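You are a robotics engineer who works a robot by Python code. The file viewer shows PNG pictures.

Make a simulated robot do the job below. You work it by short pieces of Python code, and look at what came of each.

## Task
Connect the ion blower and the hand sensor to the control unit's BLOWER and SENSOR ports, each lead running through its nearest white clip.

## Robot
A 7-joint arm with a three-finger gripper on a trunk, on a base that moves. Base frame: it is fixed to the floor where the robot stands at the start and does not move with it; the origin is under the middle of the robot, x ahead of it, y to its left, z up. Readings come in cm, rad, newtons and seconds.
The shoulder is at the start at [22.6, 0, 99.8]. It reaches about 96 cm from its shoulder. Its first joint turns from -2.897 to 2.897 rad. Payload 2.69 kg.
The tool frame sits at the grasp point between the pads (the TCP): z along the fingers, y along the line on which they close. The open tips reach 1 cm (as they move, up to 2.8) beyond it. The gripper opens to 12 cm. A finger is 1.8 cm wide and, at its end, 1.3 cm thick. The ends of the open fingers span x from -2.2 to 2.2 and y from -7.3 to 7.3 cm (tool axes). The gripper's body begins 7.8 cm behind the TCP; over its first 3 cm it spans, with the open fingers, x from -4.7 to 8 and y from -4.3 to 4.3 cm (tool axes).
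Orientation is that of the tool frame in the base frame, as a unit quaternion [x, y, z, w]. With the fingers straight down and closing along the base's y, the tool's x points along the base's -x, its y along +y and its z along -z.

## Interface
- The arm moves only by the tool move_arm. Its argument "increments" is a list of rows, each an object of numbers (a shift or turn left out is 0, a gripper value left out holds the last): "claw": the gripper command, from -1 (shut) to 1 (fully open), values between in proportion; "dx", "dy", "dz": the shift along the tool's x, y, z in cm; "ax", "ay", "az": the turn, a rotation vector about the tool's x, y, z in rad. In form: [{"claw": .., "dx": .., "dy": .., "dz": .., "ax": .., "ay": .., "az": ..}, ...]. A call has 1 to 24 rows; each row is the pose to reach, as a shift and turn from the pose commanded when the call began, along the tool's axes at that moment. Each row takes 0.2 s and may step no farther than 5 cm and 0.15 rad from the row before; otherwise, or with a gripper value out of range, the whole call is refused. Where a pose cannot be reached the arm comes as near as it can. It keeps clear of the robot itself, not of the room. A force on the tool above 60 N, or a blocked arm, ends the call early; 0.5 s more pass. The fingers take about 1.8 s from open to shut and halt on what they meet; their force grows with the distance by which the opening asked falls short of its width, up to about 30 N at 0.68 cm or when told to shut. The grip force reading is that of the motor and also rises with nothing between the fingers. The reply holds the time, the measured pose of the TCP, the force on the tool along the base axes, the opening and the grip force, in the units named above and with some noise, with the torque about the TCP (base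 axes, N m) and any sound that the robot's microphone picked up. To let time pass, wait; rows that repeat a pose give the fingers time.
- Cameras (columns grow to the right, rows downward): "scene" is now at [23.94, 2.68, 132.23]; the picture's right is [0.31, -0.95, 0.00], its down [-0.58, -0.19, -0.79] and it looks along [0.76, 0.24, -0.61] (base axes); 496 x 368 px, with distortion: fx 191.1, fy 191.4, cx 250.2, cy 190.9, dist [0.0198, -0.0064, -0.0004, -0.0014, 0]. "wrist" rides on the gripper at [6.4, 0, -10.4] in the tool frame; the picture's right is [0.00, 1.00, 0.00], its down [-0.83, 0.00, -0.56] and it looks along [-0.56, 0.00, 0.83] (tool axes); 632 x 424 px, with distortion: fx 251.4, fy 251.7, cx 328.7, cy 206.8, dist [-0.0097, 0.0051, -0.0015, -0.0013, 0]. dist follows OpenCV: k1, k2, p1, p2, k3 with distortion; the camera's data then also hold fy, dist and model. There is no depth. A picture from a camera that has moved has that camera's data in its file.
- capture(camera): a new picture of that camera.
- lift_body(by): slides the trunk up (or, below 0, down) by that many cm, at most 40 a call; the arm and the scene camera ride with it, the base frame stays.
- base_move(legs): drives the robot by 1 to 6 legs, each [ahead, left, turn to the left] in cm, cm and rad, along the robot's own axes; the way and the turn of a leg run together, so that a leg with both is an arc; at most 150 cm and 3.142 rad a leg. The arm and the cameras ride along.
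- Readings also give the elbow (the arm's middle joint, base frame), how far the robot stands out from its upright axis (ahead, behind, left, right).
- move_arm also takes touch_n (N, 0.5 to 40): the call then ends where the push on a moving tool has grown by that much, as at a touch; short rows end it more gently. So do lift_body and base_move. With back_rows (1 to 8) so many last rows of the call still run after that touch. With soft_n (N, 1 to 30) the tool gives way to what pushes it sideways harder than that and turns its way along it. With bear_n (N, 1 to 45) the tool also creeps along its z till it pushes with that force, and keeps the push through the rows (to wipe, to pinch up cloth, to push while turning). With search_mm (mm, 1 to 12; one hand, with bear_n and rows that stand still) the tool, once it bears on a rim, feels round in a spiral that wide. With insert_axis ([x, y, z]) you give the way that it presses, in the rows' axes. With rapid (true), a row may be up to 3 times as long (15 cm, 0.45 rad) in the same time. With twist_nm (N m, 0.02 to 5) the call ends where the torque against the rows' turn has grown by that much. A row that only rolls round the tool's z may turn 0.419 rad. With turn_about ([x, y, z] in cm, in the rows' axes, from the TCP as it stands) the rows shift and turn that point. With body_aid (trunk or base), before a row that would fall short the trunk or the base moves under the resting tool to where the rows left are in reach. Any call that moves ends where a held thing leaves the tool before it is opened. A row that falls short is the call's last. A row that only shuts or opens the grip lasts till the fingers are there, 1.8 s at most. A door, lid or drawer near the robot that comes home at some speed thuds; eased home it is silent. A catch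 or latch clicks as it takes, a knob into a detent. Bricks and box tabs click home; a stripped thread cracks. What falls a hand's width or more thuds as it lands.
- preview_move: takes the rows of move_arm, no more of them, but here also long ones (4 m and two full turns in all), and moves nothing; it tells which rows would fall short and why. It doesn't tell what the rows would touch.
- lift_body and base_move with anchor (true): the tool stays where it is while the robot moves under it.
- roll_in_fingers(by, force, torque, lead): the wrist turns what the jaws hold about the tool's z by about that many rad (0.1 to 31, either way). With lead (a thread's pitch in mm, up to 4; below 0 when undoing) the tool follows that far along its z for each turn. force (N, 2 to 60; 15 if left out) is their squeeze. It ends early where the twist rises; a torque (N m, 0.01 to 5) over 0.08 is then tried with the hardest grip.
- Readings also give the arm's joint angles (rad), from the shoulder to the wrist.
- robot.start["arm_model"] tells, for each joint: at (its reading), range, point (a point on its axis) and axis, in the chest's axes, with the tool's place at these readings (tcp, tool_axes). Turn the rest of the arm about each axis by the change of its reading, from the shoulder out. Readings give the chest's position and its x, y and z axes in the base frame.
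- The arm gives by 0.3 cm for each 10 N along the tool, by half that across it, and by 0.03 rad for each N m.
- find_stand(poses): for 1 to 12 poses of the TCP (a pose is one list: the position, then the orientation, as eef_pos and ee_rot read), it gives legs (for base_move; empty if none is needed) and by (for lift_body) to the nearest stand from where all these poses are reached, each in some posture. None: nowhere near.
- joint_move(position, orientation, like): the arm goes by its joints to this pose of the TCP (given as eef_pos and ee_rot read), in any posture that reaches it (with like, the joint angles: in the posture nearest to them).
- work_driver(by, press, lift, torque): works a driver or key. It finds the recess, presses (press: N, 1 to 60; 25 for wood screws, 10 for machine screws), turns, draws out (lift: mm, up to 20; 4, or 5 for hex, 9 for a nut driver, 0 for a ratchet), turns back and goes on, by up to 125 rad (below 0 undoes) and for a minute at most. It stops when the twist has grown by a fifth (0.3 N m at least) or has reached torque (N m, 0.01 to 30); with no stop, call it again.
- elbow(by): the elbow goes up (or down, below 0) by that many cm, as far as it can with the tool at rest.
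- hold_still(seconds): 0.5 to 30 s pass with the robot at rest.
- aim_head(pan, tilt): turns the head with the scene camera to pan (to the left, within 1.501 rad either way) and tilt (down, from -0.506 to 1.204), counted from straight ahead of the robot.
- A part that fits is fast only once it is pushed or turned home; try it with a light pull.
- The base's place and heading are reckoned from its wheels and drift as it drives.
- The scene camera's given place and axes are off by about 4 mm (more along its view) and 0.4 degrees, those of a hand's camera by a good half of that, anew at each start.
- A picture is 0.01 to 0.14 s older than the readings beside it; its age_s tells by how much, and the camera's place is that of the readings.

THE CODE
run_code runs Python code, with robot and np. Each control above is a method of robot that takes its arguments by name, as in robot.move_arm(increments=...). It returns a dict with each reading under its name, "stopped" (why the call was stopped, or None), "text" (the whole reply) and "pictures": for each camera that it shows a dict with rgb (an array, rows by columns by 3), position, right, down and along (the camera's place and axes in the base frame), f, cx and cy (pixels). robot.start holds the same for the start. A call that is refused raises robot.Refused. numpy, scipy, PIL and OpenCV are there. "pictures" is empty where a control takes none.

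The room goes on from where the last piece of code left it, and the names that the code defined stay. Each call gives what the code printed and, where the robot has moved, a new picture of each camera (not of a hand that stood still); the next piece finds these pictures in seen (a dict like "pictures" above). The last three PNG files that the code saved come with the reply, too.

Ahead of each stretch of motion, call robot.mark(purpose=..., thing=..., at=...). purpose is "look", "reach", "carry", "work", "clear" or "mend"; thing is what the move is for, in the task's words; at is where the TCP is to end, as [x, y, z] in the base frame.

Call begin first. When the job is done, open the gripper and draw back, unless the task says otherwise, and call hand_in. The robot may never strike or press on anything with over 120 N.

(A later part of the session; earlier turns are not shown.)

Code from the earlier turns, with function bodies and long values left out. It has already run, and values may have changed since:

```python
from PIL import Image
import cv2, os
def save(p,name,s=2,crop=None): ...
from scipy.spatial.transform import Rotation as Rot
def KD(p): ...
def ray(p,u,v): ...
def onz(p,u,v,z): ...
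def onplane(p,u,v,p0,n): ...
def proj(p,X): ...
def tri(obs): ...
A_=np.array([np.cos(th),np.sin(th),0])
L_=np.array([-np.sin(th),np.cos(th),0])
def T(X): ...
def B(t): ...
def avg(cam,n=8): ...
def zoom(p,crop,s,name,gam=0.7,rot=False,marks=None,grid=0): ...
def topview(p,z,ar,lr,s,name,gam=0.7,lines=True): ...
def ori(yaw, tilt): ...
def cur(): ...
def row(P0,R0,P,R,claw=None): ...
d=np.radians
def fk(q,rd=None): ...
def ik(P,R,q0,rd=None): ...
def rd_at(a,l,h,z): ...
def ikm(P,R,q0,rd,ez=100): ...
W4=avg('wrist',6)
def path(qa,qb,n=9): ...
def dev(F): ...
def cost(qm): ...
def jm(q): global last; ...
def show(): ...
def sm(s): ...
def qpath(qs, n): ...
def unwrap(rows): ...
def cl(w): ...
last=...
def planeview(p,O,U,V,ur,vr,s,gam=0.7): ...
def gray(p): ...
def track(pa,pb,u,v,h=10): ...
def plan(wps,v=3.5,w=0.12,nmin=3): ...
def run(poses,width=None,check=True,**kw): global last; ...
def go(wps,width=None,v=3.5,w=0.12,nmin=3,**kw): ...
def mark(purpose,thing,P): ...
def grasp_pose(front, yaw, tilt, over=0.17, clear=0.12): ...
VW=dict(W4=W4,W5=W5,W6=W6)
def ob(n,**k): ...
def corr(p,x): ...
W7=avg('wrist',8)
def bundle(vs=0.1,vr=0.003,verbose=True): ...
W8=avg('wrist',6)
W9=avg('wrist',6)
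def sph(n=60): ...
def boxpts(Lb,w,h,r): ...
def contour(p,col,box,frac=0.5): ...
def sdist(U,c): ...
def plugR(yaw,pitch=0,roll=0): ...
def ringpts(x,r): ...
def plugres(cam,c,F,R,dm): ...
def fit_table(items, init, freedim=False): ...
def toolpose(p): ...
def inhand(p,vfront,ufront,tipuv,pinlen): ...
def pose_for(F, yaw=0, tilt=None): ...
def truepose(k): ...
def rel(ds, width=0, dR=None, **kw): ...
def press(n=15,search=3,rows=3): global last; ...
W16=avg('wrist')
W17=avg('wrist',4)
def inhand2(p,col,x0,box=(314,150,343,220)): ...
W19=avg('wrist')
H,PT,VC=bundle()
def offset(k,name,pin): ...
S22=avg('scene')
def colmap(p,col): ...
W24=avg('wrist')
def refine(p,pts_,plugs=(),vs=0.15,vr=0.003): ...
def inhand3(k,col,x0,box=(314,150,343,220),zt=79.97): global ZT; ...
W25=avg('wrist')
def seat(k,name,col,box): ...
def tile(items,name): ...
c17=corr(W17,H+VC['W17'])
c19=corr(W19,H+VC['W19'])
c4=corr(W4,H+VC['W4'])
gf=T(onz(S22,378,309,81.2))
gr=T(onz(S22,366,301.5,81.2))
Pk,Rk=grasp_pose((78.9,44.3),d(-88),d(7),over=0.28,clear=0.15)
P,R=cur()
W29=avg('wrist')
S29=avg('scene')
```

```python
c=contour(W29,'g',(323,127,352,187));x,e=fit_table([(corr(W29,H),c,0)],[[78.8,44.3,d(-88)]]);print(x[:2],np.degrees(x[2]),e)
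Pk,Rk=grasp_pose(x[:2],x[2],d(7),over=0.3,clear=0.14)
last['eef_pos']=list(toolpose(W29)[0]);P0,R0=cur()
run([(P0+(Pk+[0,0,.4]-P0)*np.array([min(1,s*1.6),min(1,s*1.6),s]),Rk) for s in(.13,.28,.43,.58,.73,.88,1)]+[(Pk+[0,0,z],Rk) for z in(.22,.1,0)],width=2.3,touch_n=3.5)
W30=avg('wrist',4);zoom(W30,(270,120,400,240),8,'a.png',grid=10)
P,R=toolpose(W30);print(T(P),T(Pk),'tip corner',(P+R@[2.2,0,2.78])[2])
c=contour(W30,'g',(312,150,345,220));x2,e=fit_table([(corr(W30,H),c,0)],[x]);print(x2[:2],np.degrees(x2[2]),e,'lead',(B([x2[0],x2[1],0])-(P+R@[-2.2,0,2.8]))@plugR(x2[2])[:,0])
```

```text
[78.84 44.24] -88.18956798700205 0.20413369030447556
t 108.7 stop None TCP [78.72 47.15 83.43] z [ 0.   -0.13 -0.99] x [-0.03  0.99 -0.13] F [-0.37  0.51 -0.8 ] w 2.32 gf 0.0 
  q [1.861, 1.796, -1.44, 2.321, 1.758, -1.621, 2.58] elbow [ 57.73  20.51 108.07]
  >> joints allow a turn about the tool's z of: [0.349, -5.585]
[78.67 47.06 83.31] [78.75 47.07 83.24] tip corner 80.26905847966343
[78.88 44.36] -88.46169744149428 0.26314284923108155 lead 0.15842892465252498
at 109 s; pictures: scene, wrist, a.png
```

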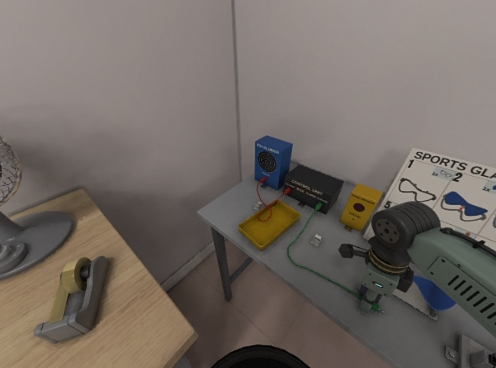

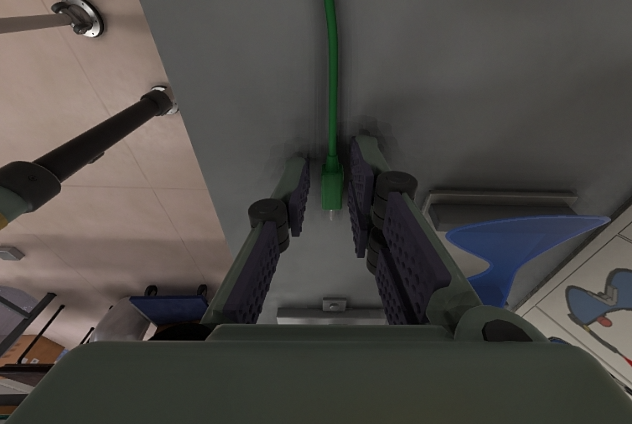

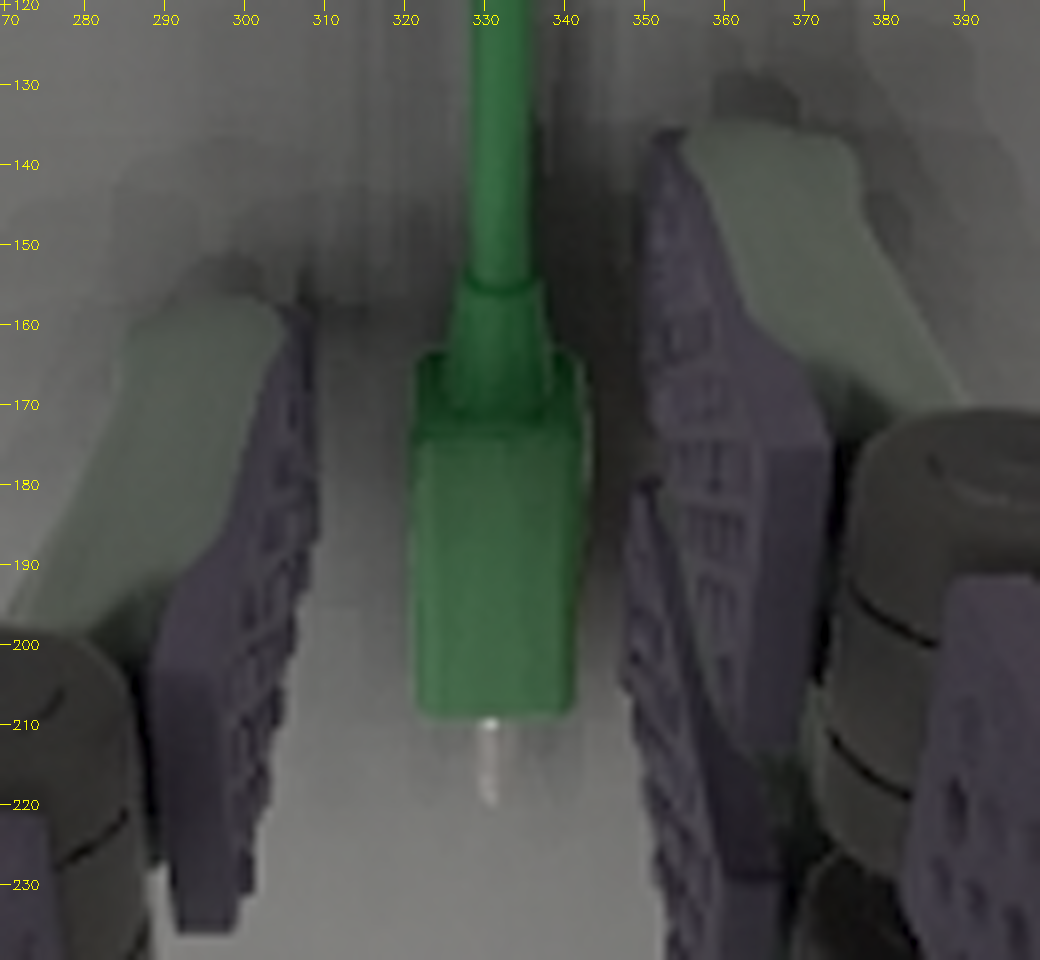

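```python
run([cur()]*2,width=0)
W31=avg('wrist');Fh,fh=inhand2(W31,'g',x2);fh=np.array([fh[0],0,fh[2]]);fh/=np.linalg.norm(fh)
sock=PT['signal']
Pi,Ri=pose_for(sock-A_*(1.35+0.9));print(T(Pi),T(Ri[:,2]))
mark("carry","green lead's plug to the hand sensor's SIGNAL socket",pose_for(sock)[0])
P,R=cur()
go([(P+B([0.3,0.3,3]),R),(B([84,51,89.5]),ori(d(-52),d(7))),(B([90.5,56.5,89]),ori(d(-14),d(7))),(Pi,Ri)],width=0,v=2.2,w=0.11)
W32=avg('wrist');zoom(W32,(180,150,600,320),3.6,'a.png',grid=10);zoom(W32,(305,195,355,245),18,'b.png',grid=5,gam=0.5)
```

```text
t 109.9 stop None TCP [78.71 47.16 83.44] z [ 0.01 -0.12 -0.99] x [-0.03  0.99 -0.12] F [-0.1  -0.03 -0.2 ] w 1.31 gf 29.7 
  q [1.866, 1.792, -1.436, 2.327, 1.754, -1.618, 2.578] elbow [ 57.47  20.8  108.07]
  >> mean force: [0.04, 0.17, 0.02]
  >> joints allow a turn about the tool's z of: [0.349, -5.585]
fit [78.71 44.42] -89.80218766237118 0.2967521032715747 front [-2.33 -0.07  2.86] dir [-0.99 -0.03  0.12] lead 0.13789850791610206
[95.52 58.34 86.4 ] [ 0.12  0.   -0.99]
t 114.2 stop None TCP [95.45 58.06 86.23] z [ 0.13 -0.01 -0.99] x [-0.99  0.   -0.13] F [ 0.41 -0.29  0.6 ] w 1.31 gf 29.4 
  q [1.396, 1.703, -1.407, 1.829, 1.632, -1.634, 1.018] elbow [ 71.04  29.64 104.88]
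  >> joints allow a turn about the tool's z of: [1.92, -4.014]
at 114 s; pictures: scene, wrist, a.png, b.png
```

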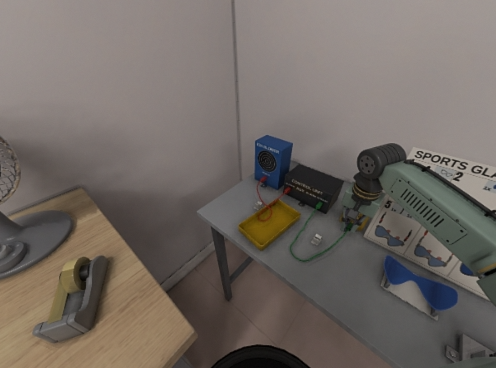

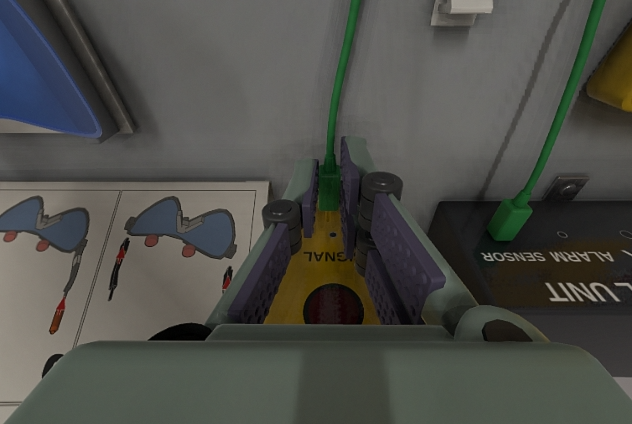

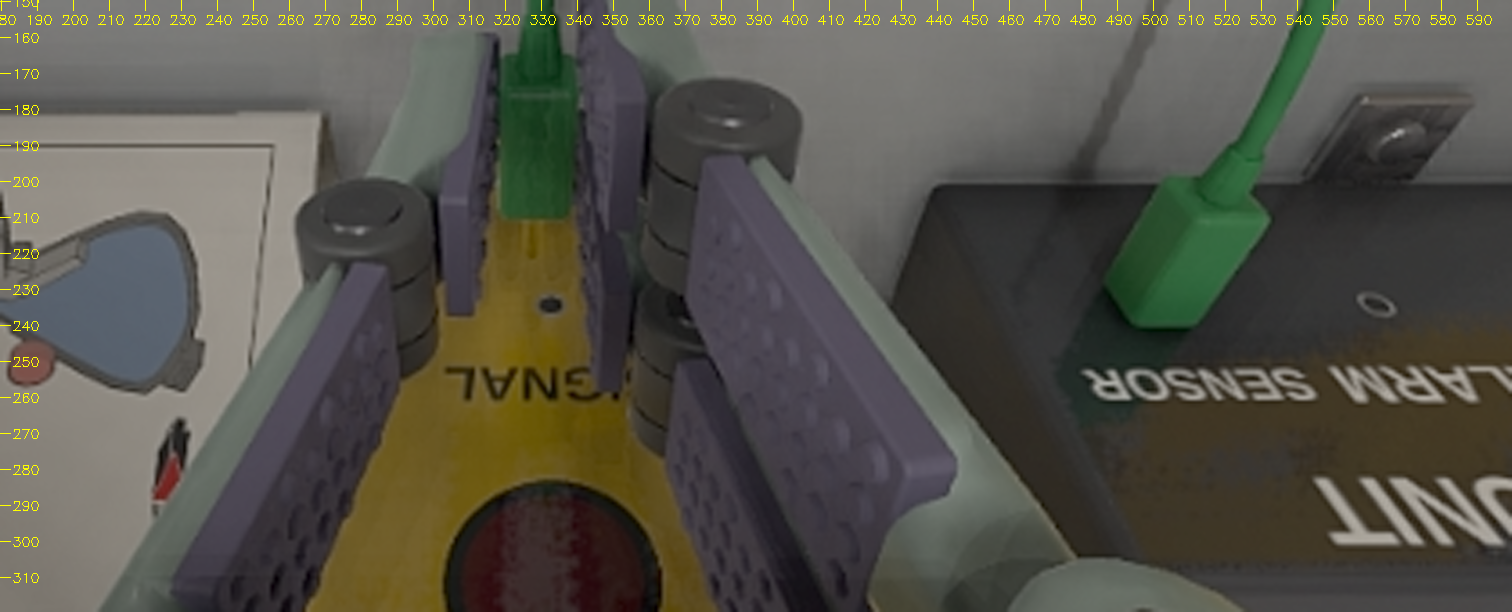

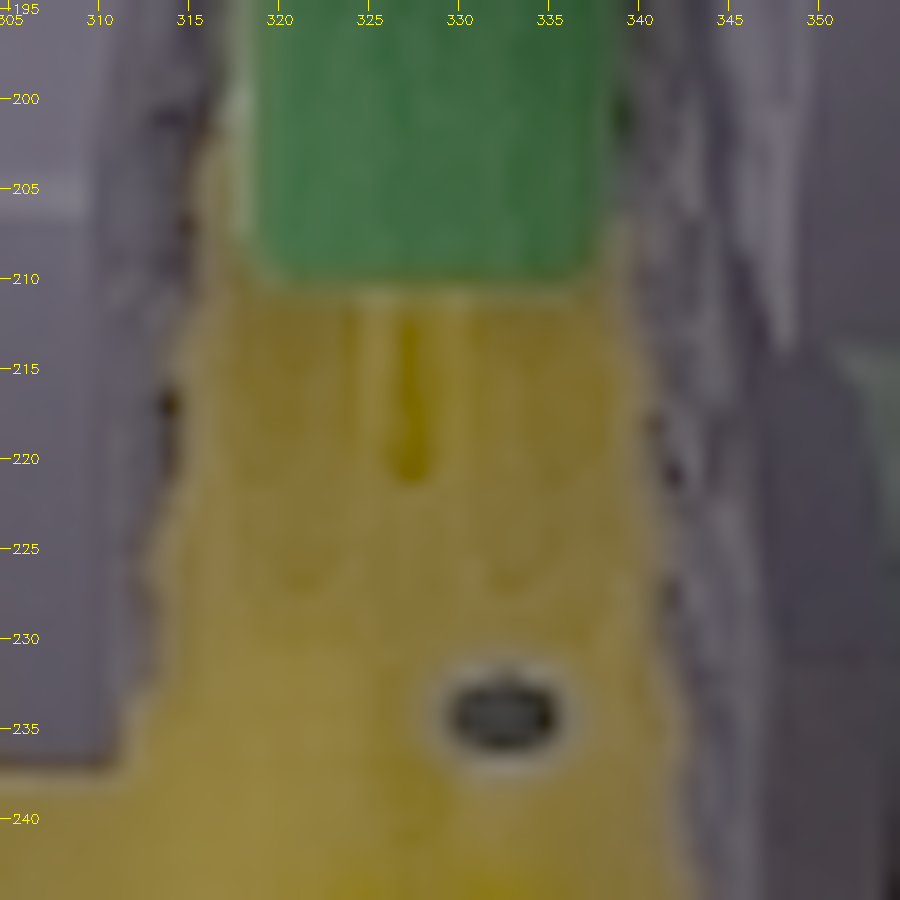

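```python
zoom(W32,(530,165,632,250),12,'a.png',grid=5,gam=0.5)
VW['W32']=W32;VC['W32']=refine(W32,dict(signal=(332.5,234.4),alarm=(562,234.2),cu_br=(439.5,201)),[('sens_port',contour(W32,'g',(480,186,540,246)))])
o=offset('W32','signal',1.35)
```

```text
view corr [-0.03 -0.06  0.16] [0.09 0.01 0.12] rms 0.24559701926762023
true [95.52 58.07 85.97] read [95.47 58.09 86.15] tip [99.53 57.96 83.43] dir [ 1. -0. -0.] offset [0.9  0.3  0.43] tip px [[327.82 220.42]]
at 114 s; pictures: a.png
```

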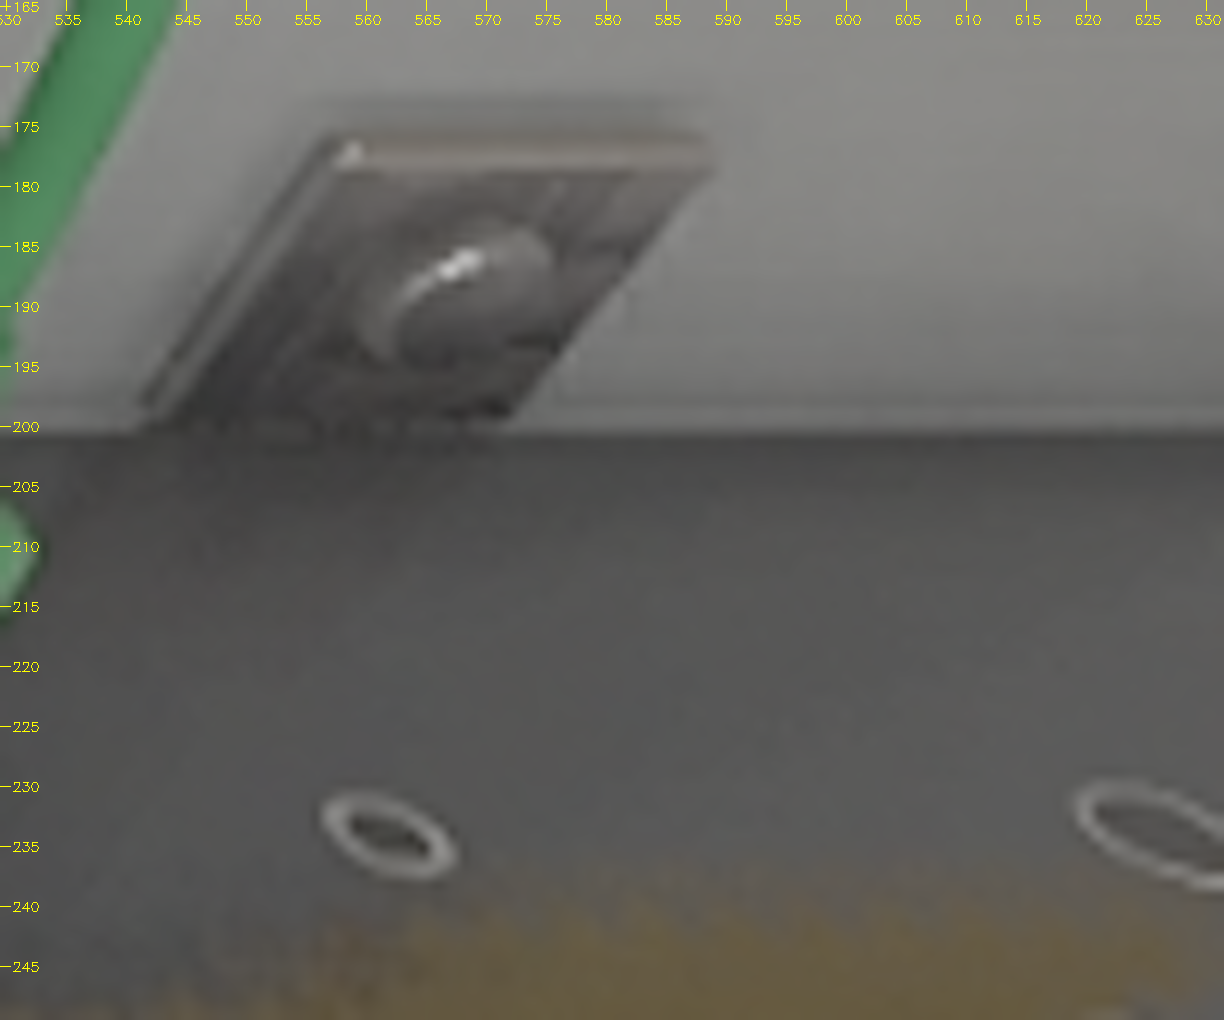

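```python
mark("work","green lead's plug into the SIGNAL socket",pose_for(PT['signal'])[0])
dl,dz=0.25,0.43;a0=T(toolpose(W32)[0])[0]
rel([(0.12,dl*.4,dz*.4),(0.26,dl*.8,dz*.8),(0.4,dl,dz),(0.55,dl,dz)]+[(a,dl,dz) for a in np.arange(0.7,2.2,0.15)],dR=Rot.from_rotvec([0,0,d(1.2)]).as_matrix(),touch_n=7)
W33=avg('wrist',6);dep=T(toolpose(W33)[0])[0]-a0-o[0];print('depth',dep)
zoom(W33,(305,195,355,245),18,'a.png',grid=5,gam=0.5)
```

```text
t 117.6 stop stopped in row 15: the force on the tool changed by as much as was asked; the commanded pose now lies on the row's line, as far along as the tool got TCP [97.22 58.46 86.69] z [ 0.12  0.01 -0.99] x [-0.99 -0.02 -0.12] F [-1.3  -0.21  0.3 ] w 1.31 gf 30.1 
  q [1.358, 1.7, -1.401, 1.752, 1.634, -1.644, 0.958] elbow [ 71.98  30.62 104.54]
  >> joints allow a turn about the tool's z of: [1.92, -3.84]
  >> stopped in row 15: the force on the tool changed by as much as was asked; the commanded pose now lies on the row's line, as far along as the tool got
depth 0.9130673599720143
at 118 s; pictures: scene, wrist, a.png
```

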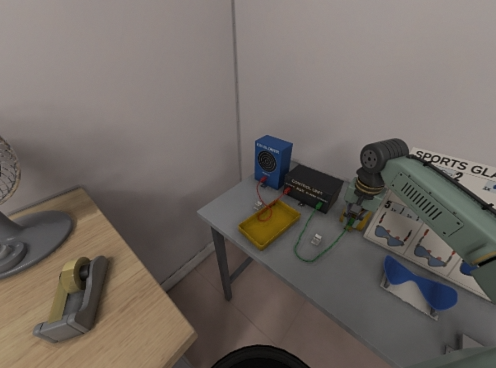

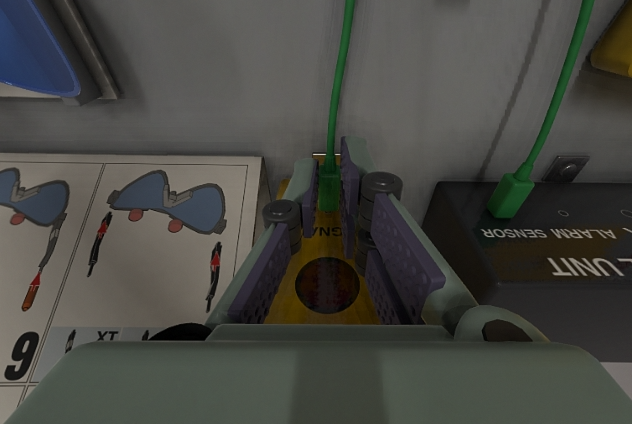

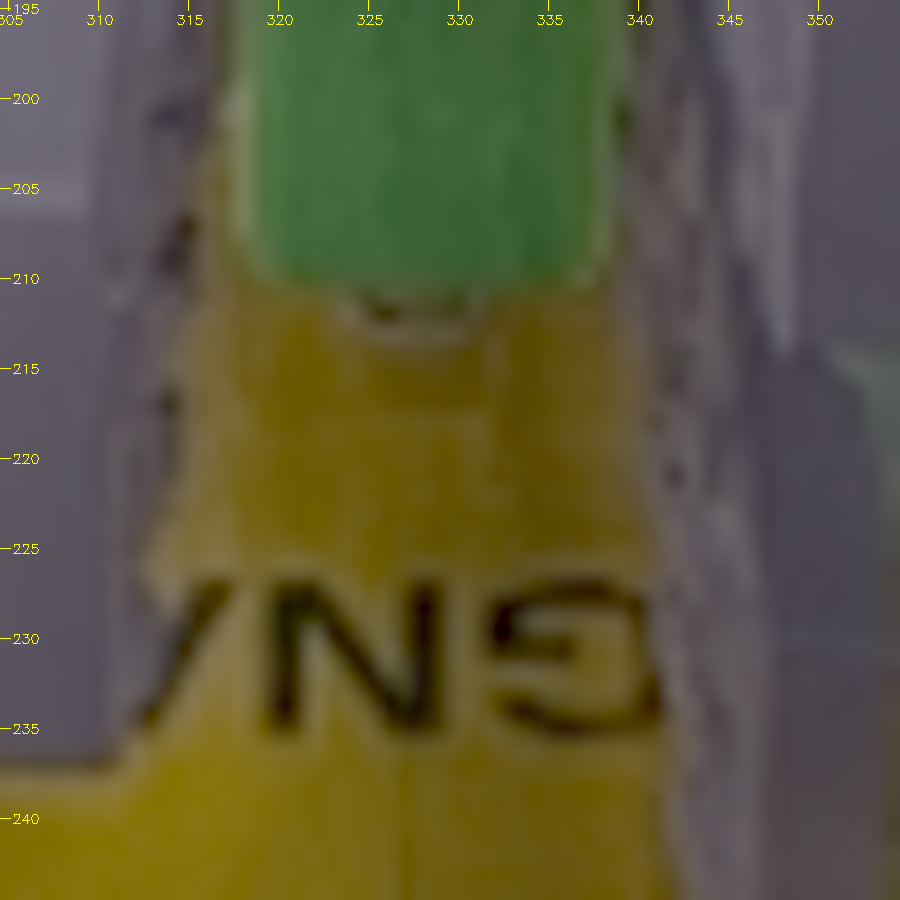

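```python
rel([(a,0,0) for a in np.arange(0.15,1.7,0.12)],touch_n=20)
snap='snap' in last['text']
W34=avg('wrist',6);print('depth',T(toolpose(W34)[0])[0]-a0-o[0]);zoom(W34,(305,195,355,245),12,'a.png',grid=5,gam=0.5)
if snap:
    rel([(-0.12,0,0),(-0.22,0,0),(-0.3,0,0)]+[(-0.35,0,0)]*3)
    W35=avg('wrist',4);zoom(W35,(305,195,355,245),12,'b.png',grid=5,gam=0.5)
S35=avg('scene');topview(S35,80.3,(70,102),(45,90),32,'c.png')
```

```text
t 120.5 stop stopped in row 12: the force on the tool changed by as much as was asked; the commanded pose now lies on the row's line, as far along as the tool got TCP [97.7  58.38 86.9 ] z [ 0.11 -0.   -0.99] x [-0.99 -0.02 -0.11] F [-4.95 -1.6   0.8 ] w 1.31 gf 29.2 
  q [1.342, 1.698, -1.403, 1.726, 1.628, -1.656, 0.946] elbow [ 72.14  30.77 104.17]
  >> joints allow a turn about the tool's z of: [2.094, -3.84]
  >> heard: snap
  >> stopped in row 12: the force on the tool changed by as much as was asked; the commanded pose now lies on the row's line, as far along as the tool got
depth 1.3938294066082864
t 121.7 stop None TCP [97.75 58.46 86.65] z [ 0.13  0.01 -0.99] x [-0.99 -0.02 -0.13] F [4.94 0.65 2.1 ] w 1.31 gf 29.8 
  q [1.354, 1.693, -1.4, 1.747, 1.618, -1.642, 0.956] elbow [ 72.52  30.87 104.48]
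  >> mean force: [3.87, -2.12, 1.46]
  >> joints allow a turn about the tool's z of: [2.094, -3.84]
at 122 s; pictures: scene, wrist, a.png, b.png, c.png
```

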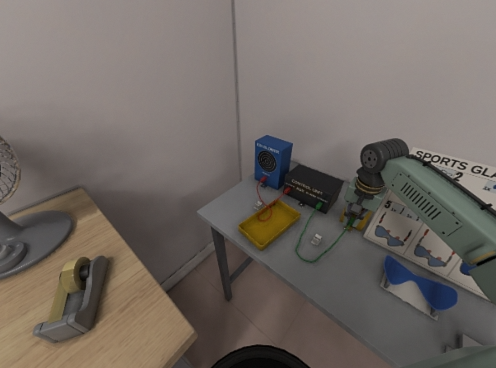

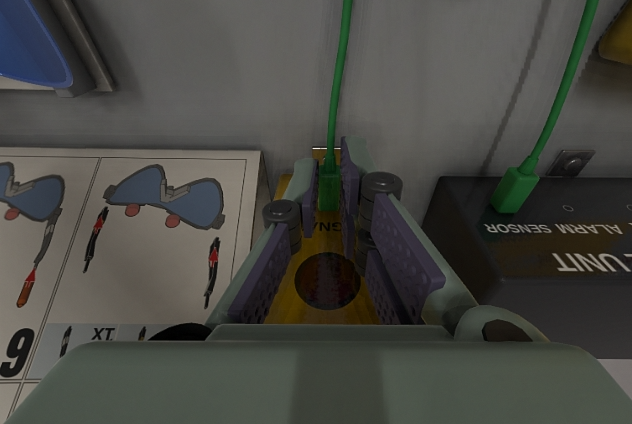

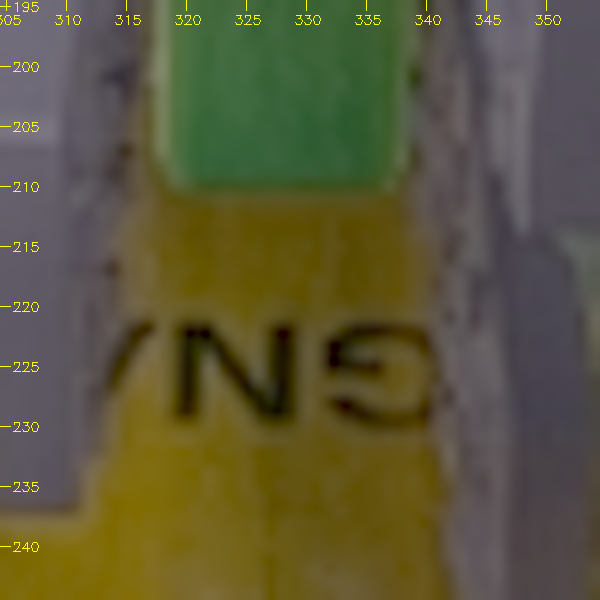

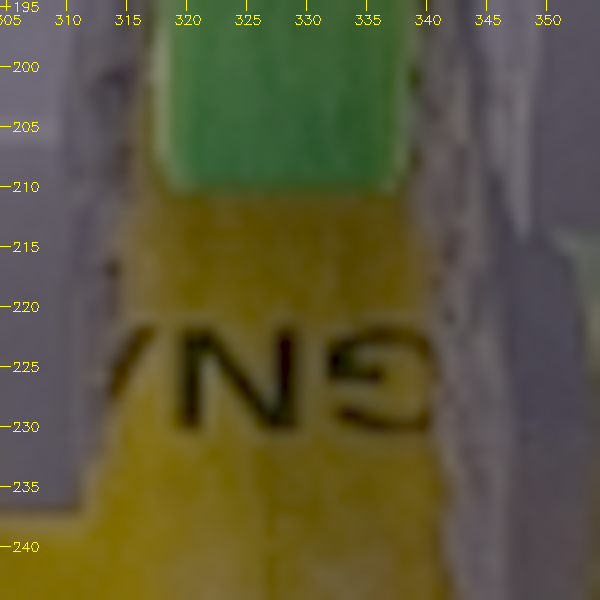

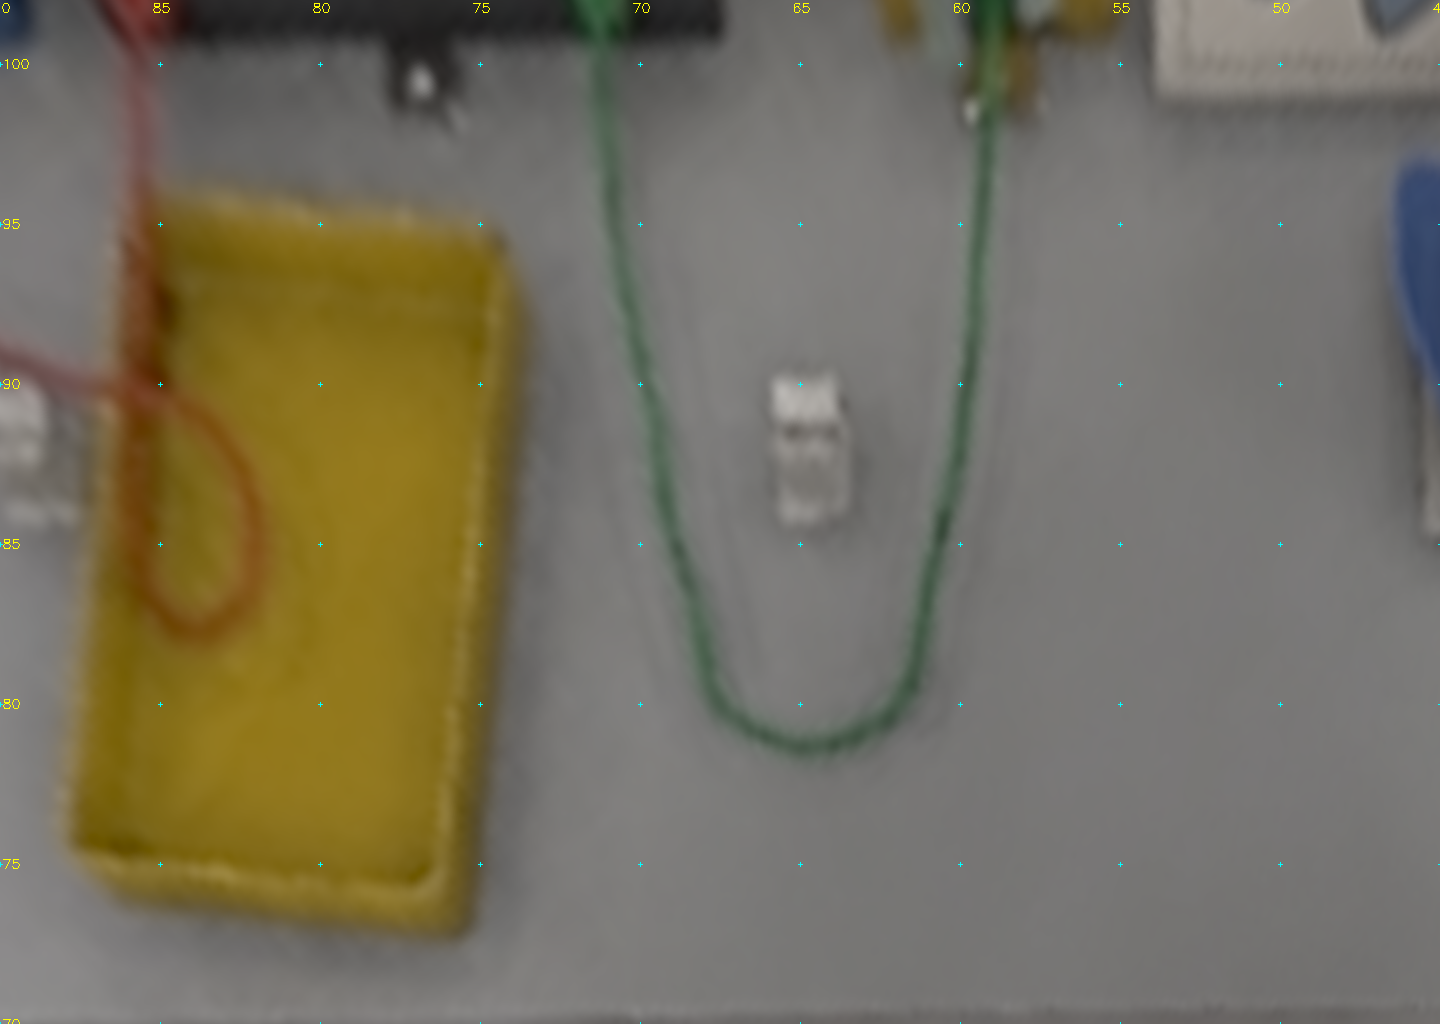

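```python
for t,y in [((78.6,64.4,83),-90),((87.5,60.7,83),-90),((87.5,60.7,83),-100),((87.4,92,83),90),((89,91,86),40)]:
    q,e,m,j,ez=ikm(B(t),ori(d(y),0),np.array([1.0,1.6,-1.3,2.2,1.8,-1.7,1.4-d(y)*.9]),last);print(t,y,q,round(e,2),round(m,2),j,round(ez))
P0,R0=cur()
wps=[(P0+B([-1.3,0,2.5]),R0),(B([90,60,92]),ori(d(-30),d(4))),(B([80.5,63.8,89]),ori(d(-82),0)),(B([78.6,64.4,86.2]),ori(d(-90),0))]
more=[(B([78.6,64.4,82.8]),ori(d(-90),0)),(B([79,64,86]),ori(d(-90),0)),(B([87.5,60.7,85.5]),ori(d(-90),0)),(B([87.5,60.7,82.8]),ori(d(-90),0)),(B([87.5,60.7,82.8]),ori(d(-100),0))]
print(robot.preview_move(increments=unwrap([row(P0,R0,p,r) for p,r in wps+more]))['text'])
```

```text
(78.6, 64.4, 83) -90 [ 1.44  2.01 -1.55  2.27  1.93 -1.31  2.93] 0.02 0.07 7 115
(87.5, 60.7, 83) -90 [ 1.43  1.85 -1.55  2.01  1.83 -1.47  2.71] 0.0 0.29 7 109
(87.5, 60.7, 83) -100 [ 1.43  1.96 -1.62  2.01  1.9  -1.37  2.86] 0.01 0.15 7 113
(87.4, 92, 83) 90 [ 0.57  1.67 -1.49  1.46  1.66 -1.66 -0.11] 0.0 0.35 6 103
(89, 91, 86) 40 [ 0.59  1.75 -1.51  1.41  1.74 -1.66  0.71] 0.0 0.35 6 106
every row is in reach
at 122 s; pictures: scene, wrist
```

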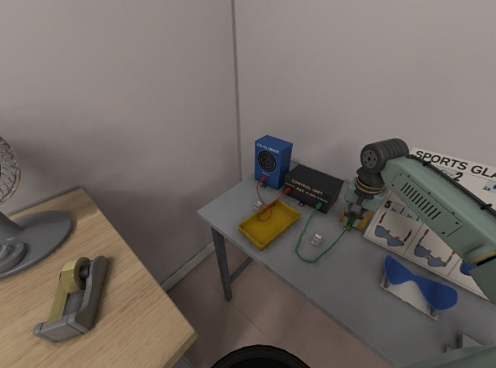

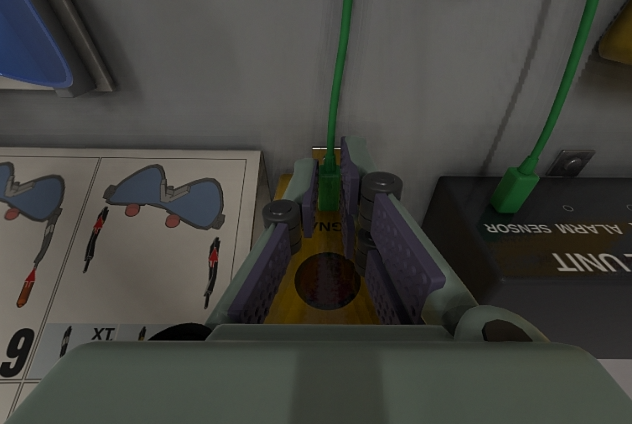

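```python
P,R=cur()
mark("clear","green lead's plug in the SIGNAL socket",P+B([-1,0,4]))
run([(P,R)],width=2.6)
mark("reach","green lead, to lay it in its clip",B([78.6,64.4,82.8]))
P0,R0=cur()
go([(P0+B([-1.3,0,2.5]),R0)]+wps[1:],width=2.6,v=3,w=0.13)
W36=avg('wrist');zoom(W36,(230,40,520,290),5,'a.png',grid=10)
topview(corr(W36,H),80.22,(74,92),(56,73),55,'b.png')
```

```text
t 122.9 stop None TCP [97.75 58.46 86.64] z [ 0.13  0.   -0.99] x [-0.99 -0.02 -0.13] F [-0.2  -1.01  0.9 ] w 2.57 gf 0.1 
  q [1.354, 1.693, -1.4, 1.747, 1.616, -1.642, 0.955] elbow [ 72.52  30.87 104.48]
  >> mean force: [0.29, -0.08, -0.15]
  >> joints allow a turn about the tool's z of: [2.094, -3.84]
t 126.5 stop None TCP [78.21 64.46 86.44] z [-0.01 -0.   -1.  ] x [ 0.  1. -0.] F [0.19 0.06 0.5 ] w 2.57 gf 0.0 
  q [1.438, 1.895, -1.396, 2.251, 1.939, -1.504, 2.971] elbow [ 69.06  29.88 111.34]
  >> joints allow a turn about the tool's z of: [0.0, -6.109]
at 127 s; pictures: scene, wrist, a.png, b.png
```

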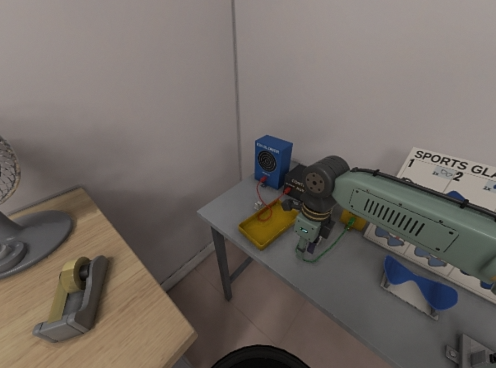

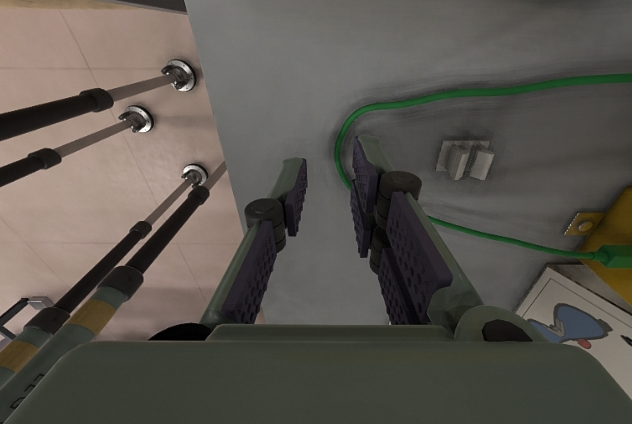

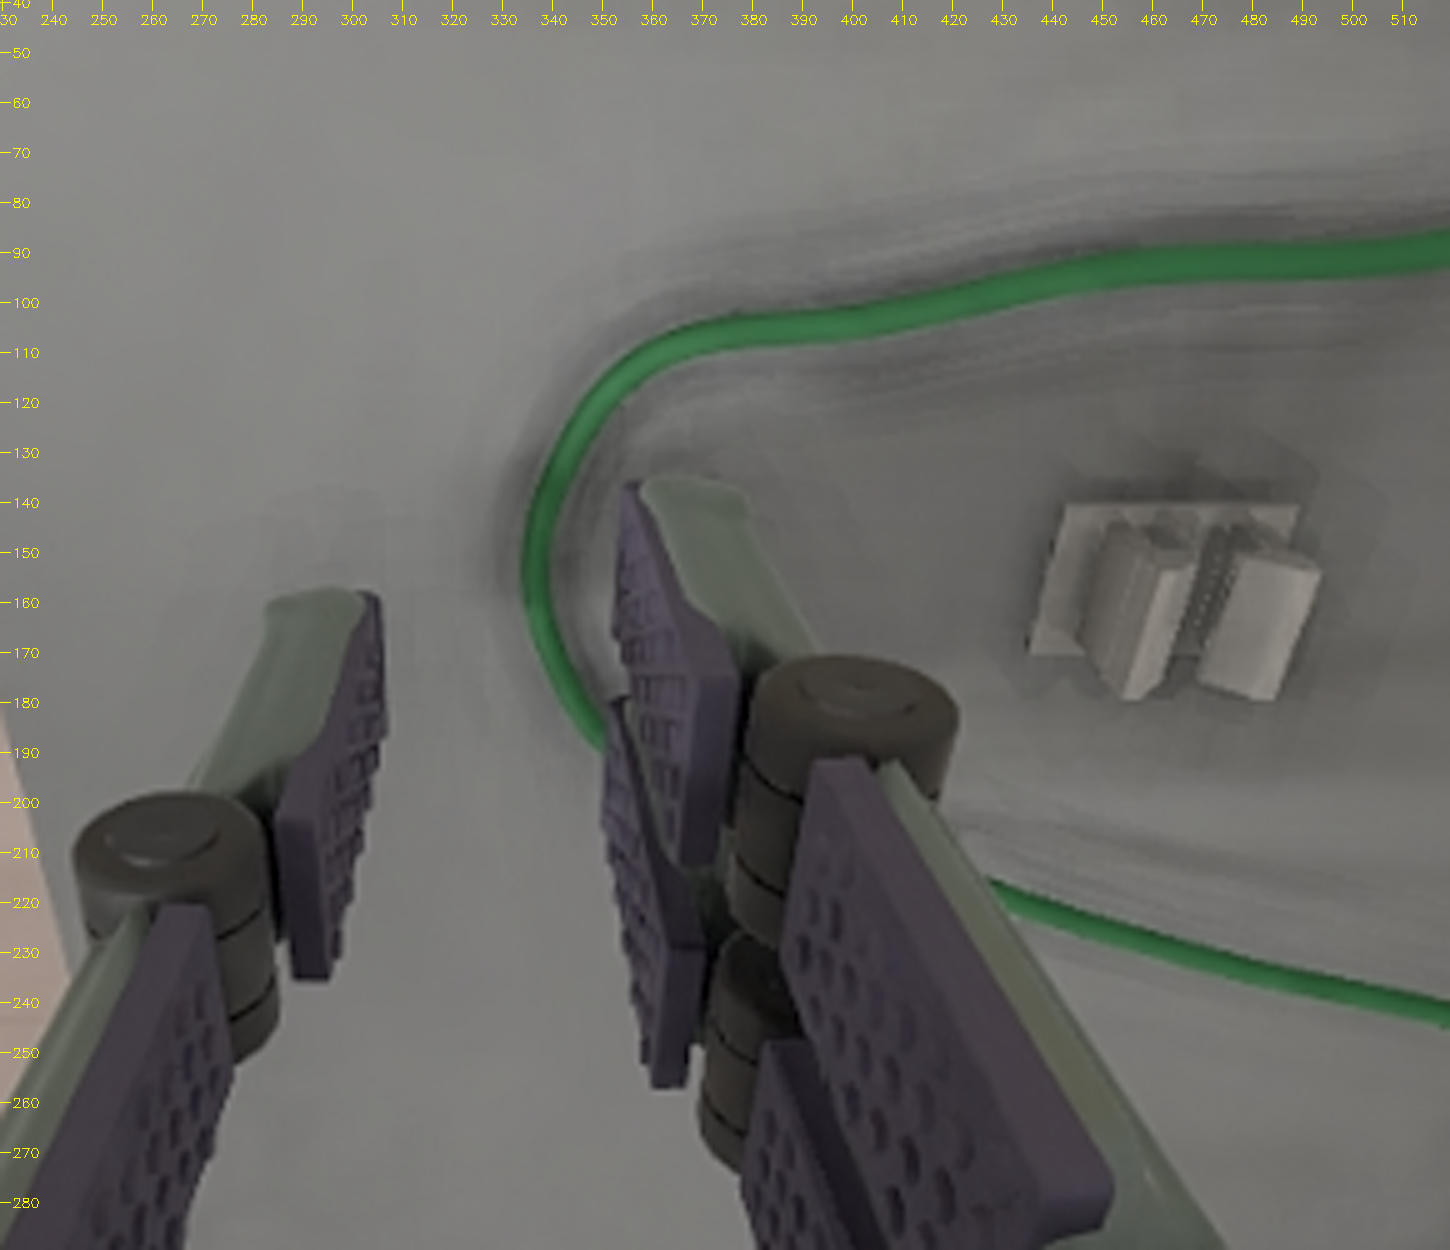

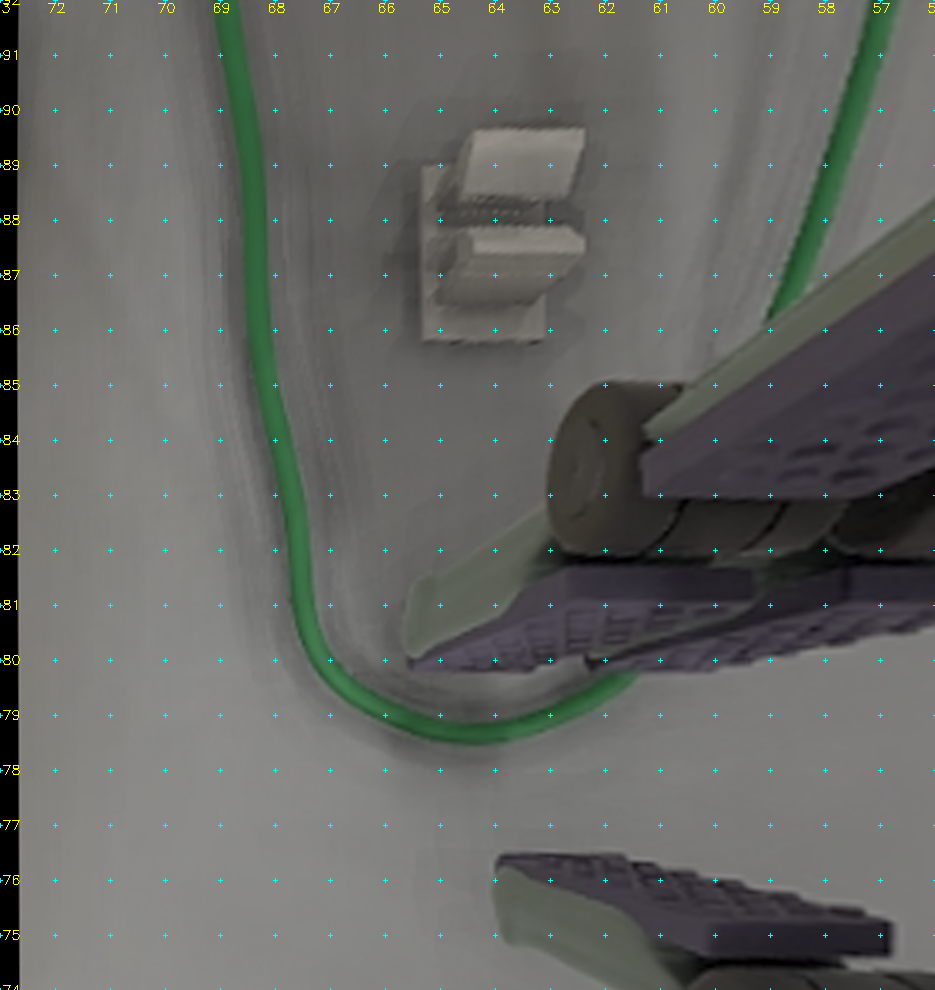

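```python
last['eef_pos']=list(toolpose(W36)[0]);P0,R0=cur()
Pk=B([78.85,64.4,82.8]);Rk=ori(d(-89),0)
run([(P0+(Pk+[0,0,.45]-P0)*np.array([min(1,s*1.6),min(1,s*1.6),s]),Rk) for s in(.14,.3,.46,.62,.78,.9,1)]+[(Pk+[0,0,z],Rk) for z in np.arange(.33,-.5,-.1)],width=2.2,touch_n=2.5)
W37=avg('wrist',4);zoom(W37,(270,90,420,240),7,'a.png',grid=10)
```

```text
t 129.6 stop stopped in row 13: the force on the tool changed by as much as was asked; the commanded pose now lies on the row's line, as far along as the tool got TCP [78.95 64.21 82.84] z [-0.  0. -1.] x [-0.02  1.    0.  ] F [ 0.06 -0.51 -0.5 ] w 2.23 gf 0.1 
  q [1.433, 1.859, -1.489, 2.265, 1.847, -1.449, 2.95] elbow [ 69.65  29.45 109.58]
  >> joints allow a turn about the tool's z of: [0.0, -5.934]
  >> stopped in row 13: the force on the tool changed by as much as was asked; the commanded pose now lies on the row's line, as far along as the tool got
at 130 s; pictures: scene, wrist, a.png
```

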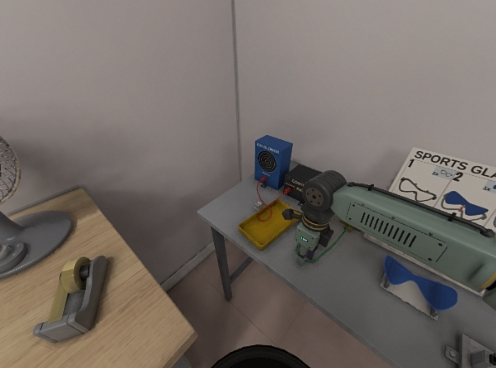

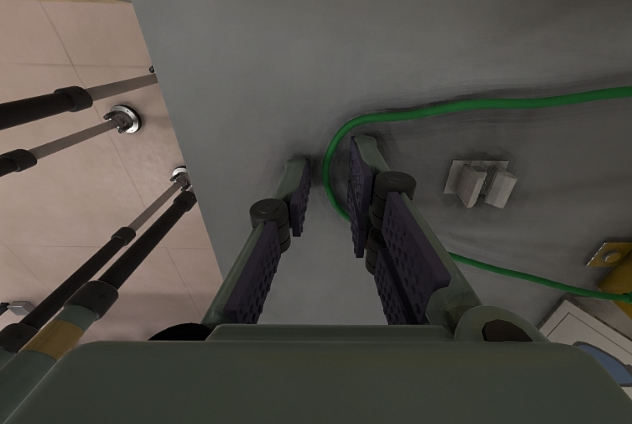

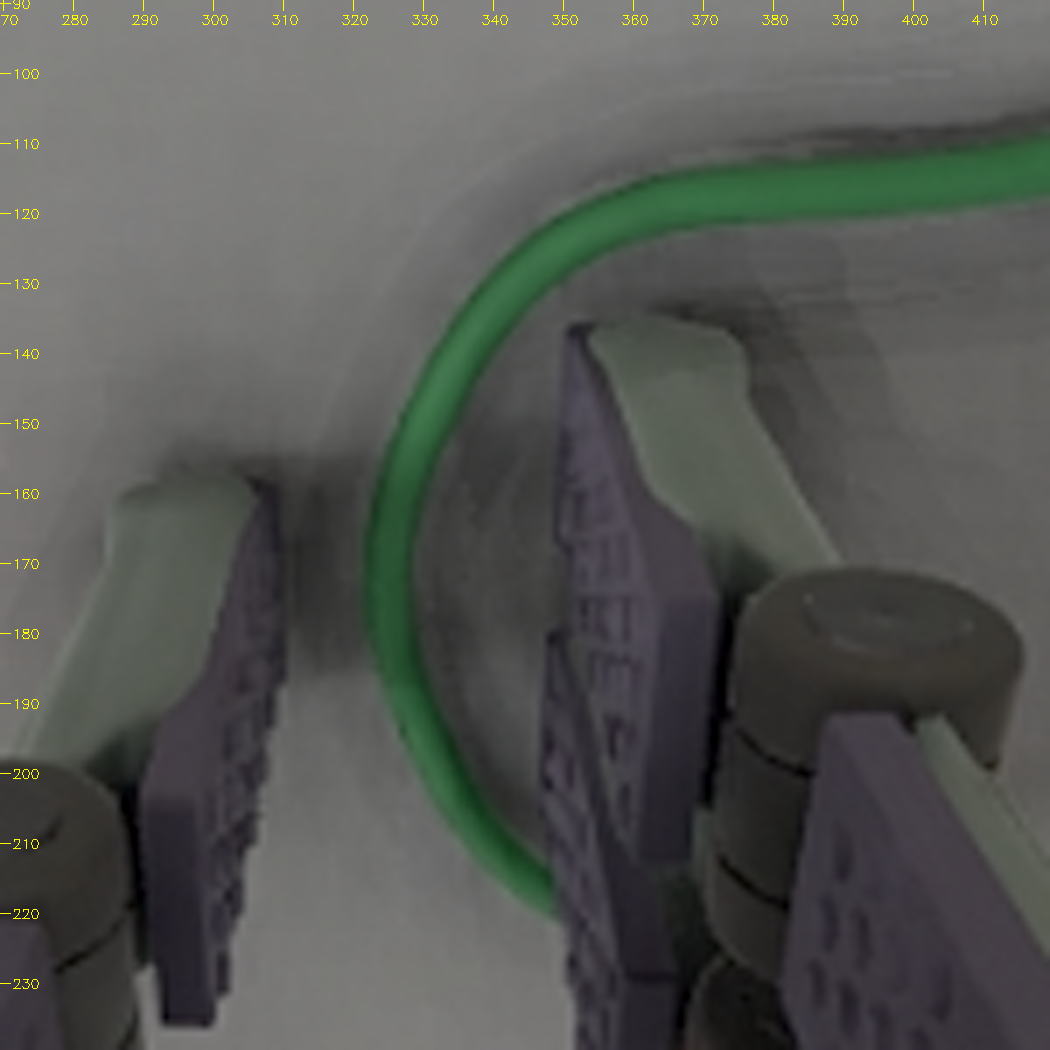

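```python
P0,R0=cur()
run([(P0,R0)]*2,width=0.15)
W38=avg('wrist',4);zoom(W38,(270,90,420,240),7,'a.png',grid=10)
```

```text
t 131.1 stop None TCP [79.13 64.21 82.8 ] z [ 0.01  0.   -1.  ] x [-0.02  1.    0.  ] F [5.09 0.17 1.4 ] w 0.27 gf 30.0 
  q [1.435, 1.859, -1.489, 2.264, 1.84, -1.447, 2.951] elbow [ 69.34  29.53 109.84]
  >> mean force: [2.98, -1.2, 0.46]
  >> joints allow a turn about the tool's z of: [0.0, -5.934]
at 131 s; pictures: scene, wrist, a.png
```

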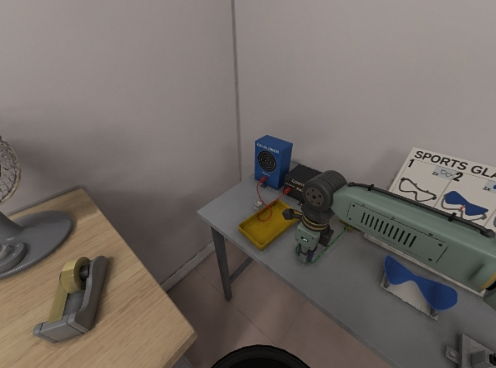

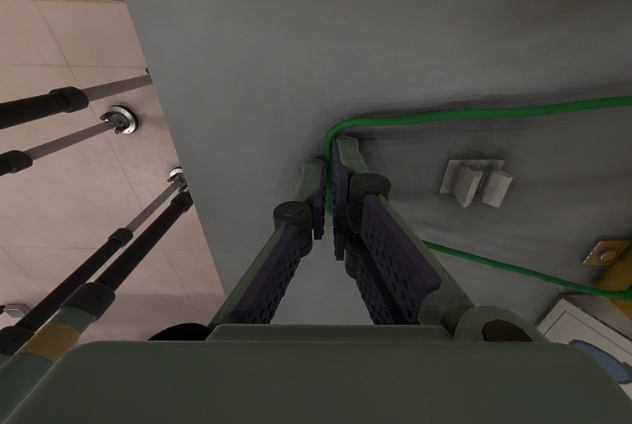

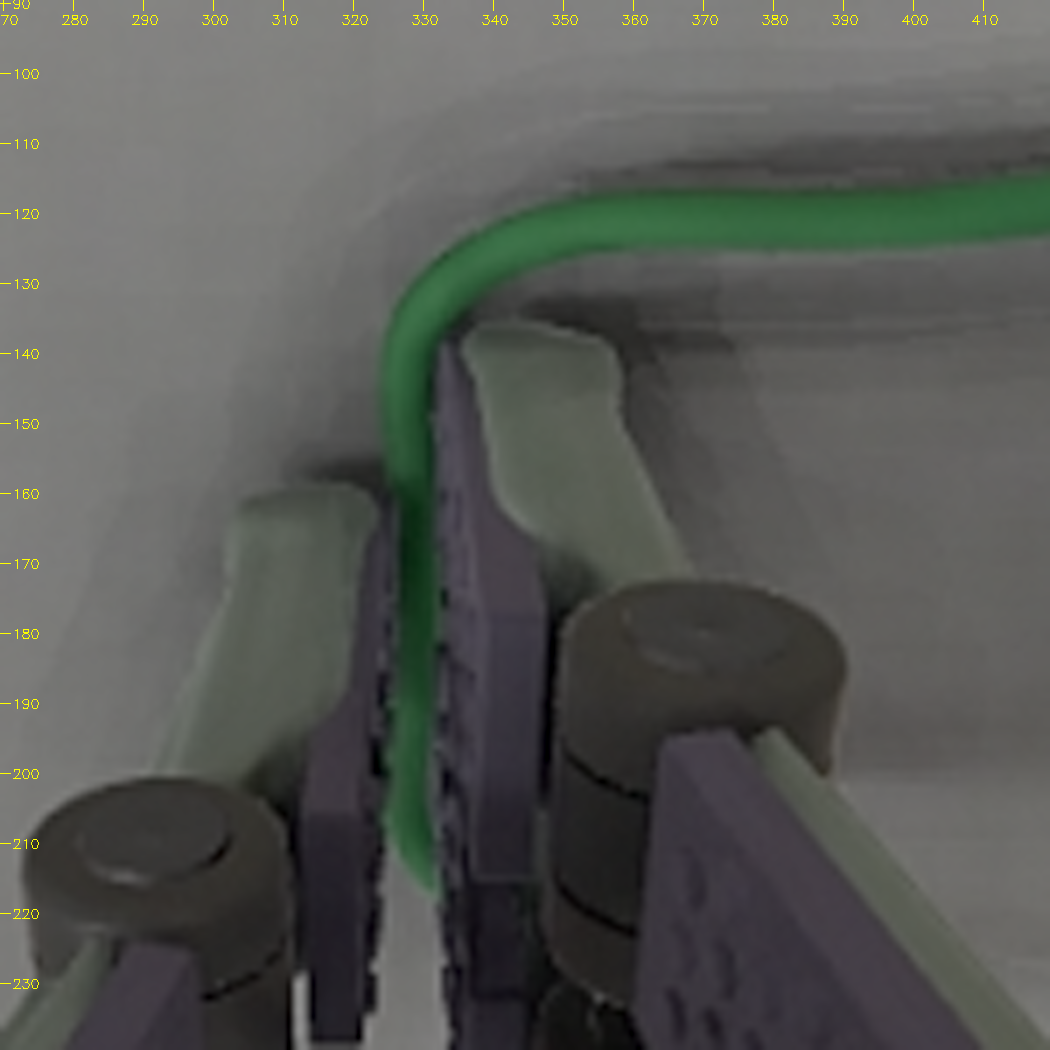

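```python
Ph=B([87.5,60.65,85.3]);Rh=ori(d(-90),0)
mark("carry","green lead into its white clip",B([87.5,60.65,82.9]))
P0,R0=cur()
go([(P0+B([1.0,-0.1,1.6]),R0),(B([83.5,62.6,86]),Rh),(Ph,Rh)],width=0.15,v=1.5)
W39=avg('wrist');zoom(W39,(250,0,480,230),6,'a.png',grid=10)
S39=avg('scene');topview(S39,81,(70,102),(45,90),30,'b.png')
```

```text
t 133.5 stop None TCP [87.31 60.75 85.25] z [ 0.  0. -1.] x [-0.  1.  0.] F [-0.69  0.2   0.8 ] w 0.27 gf 30.0 
  q [1.438, 1.84, -1.491, 2.009, 1.85, -1.525, 2.714] elbow [ 69.52  29.38 109.51]
  >> joints allow a turn about the tool's z of: [0.175, -5.76]
at 133 s; pictures: scene, wrist, a.png, b.png
```

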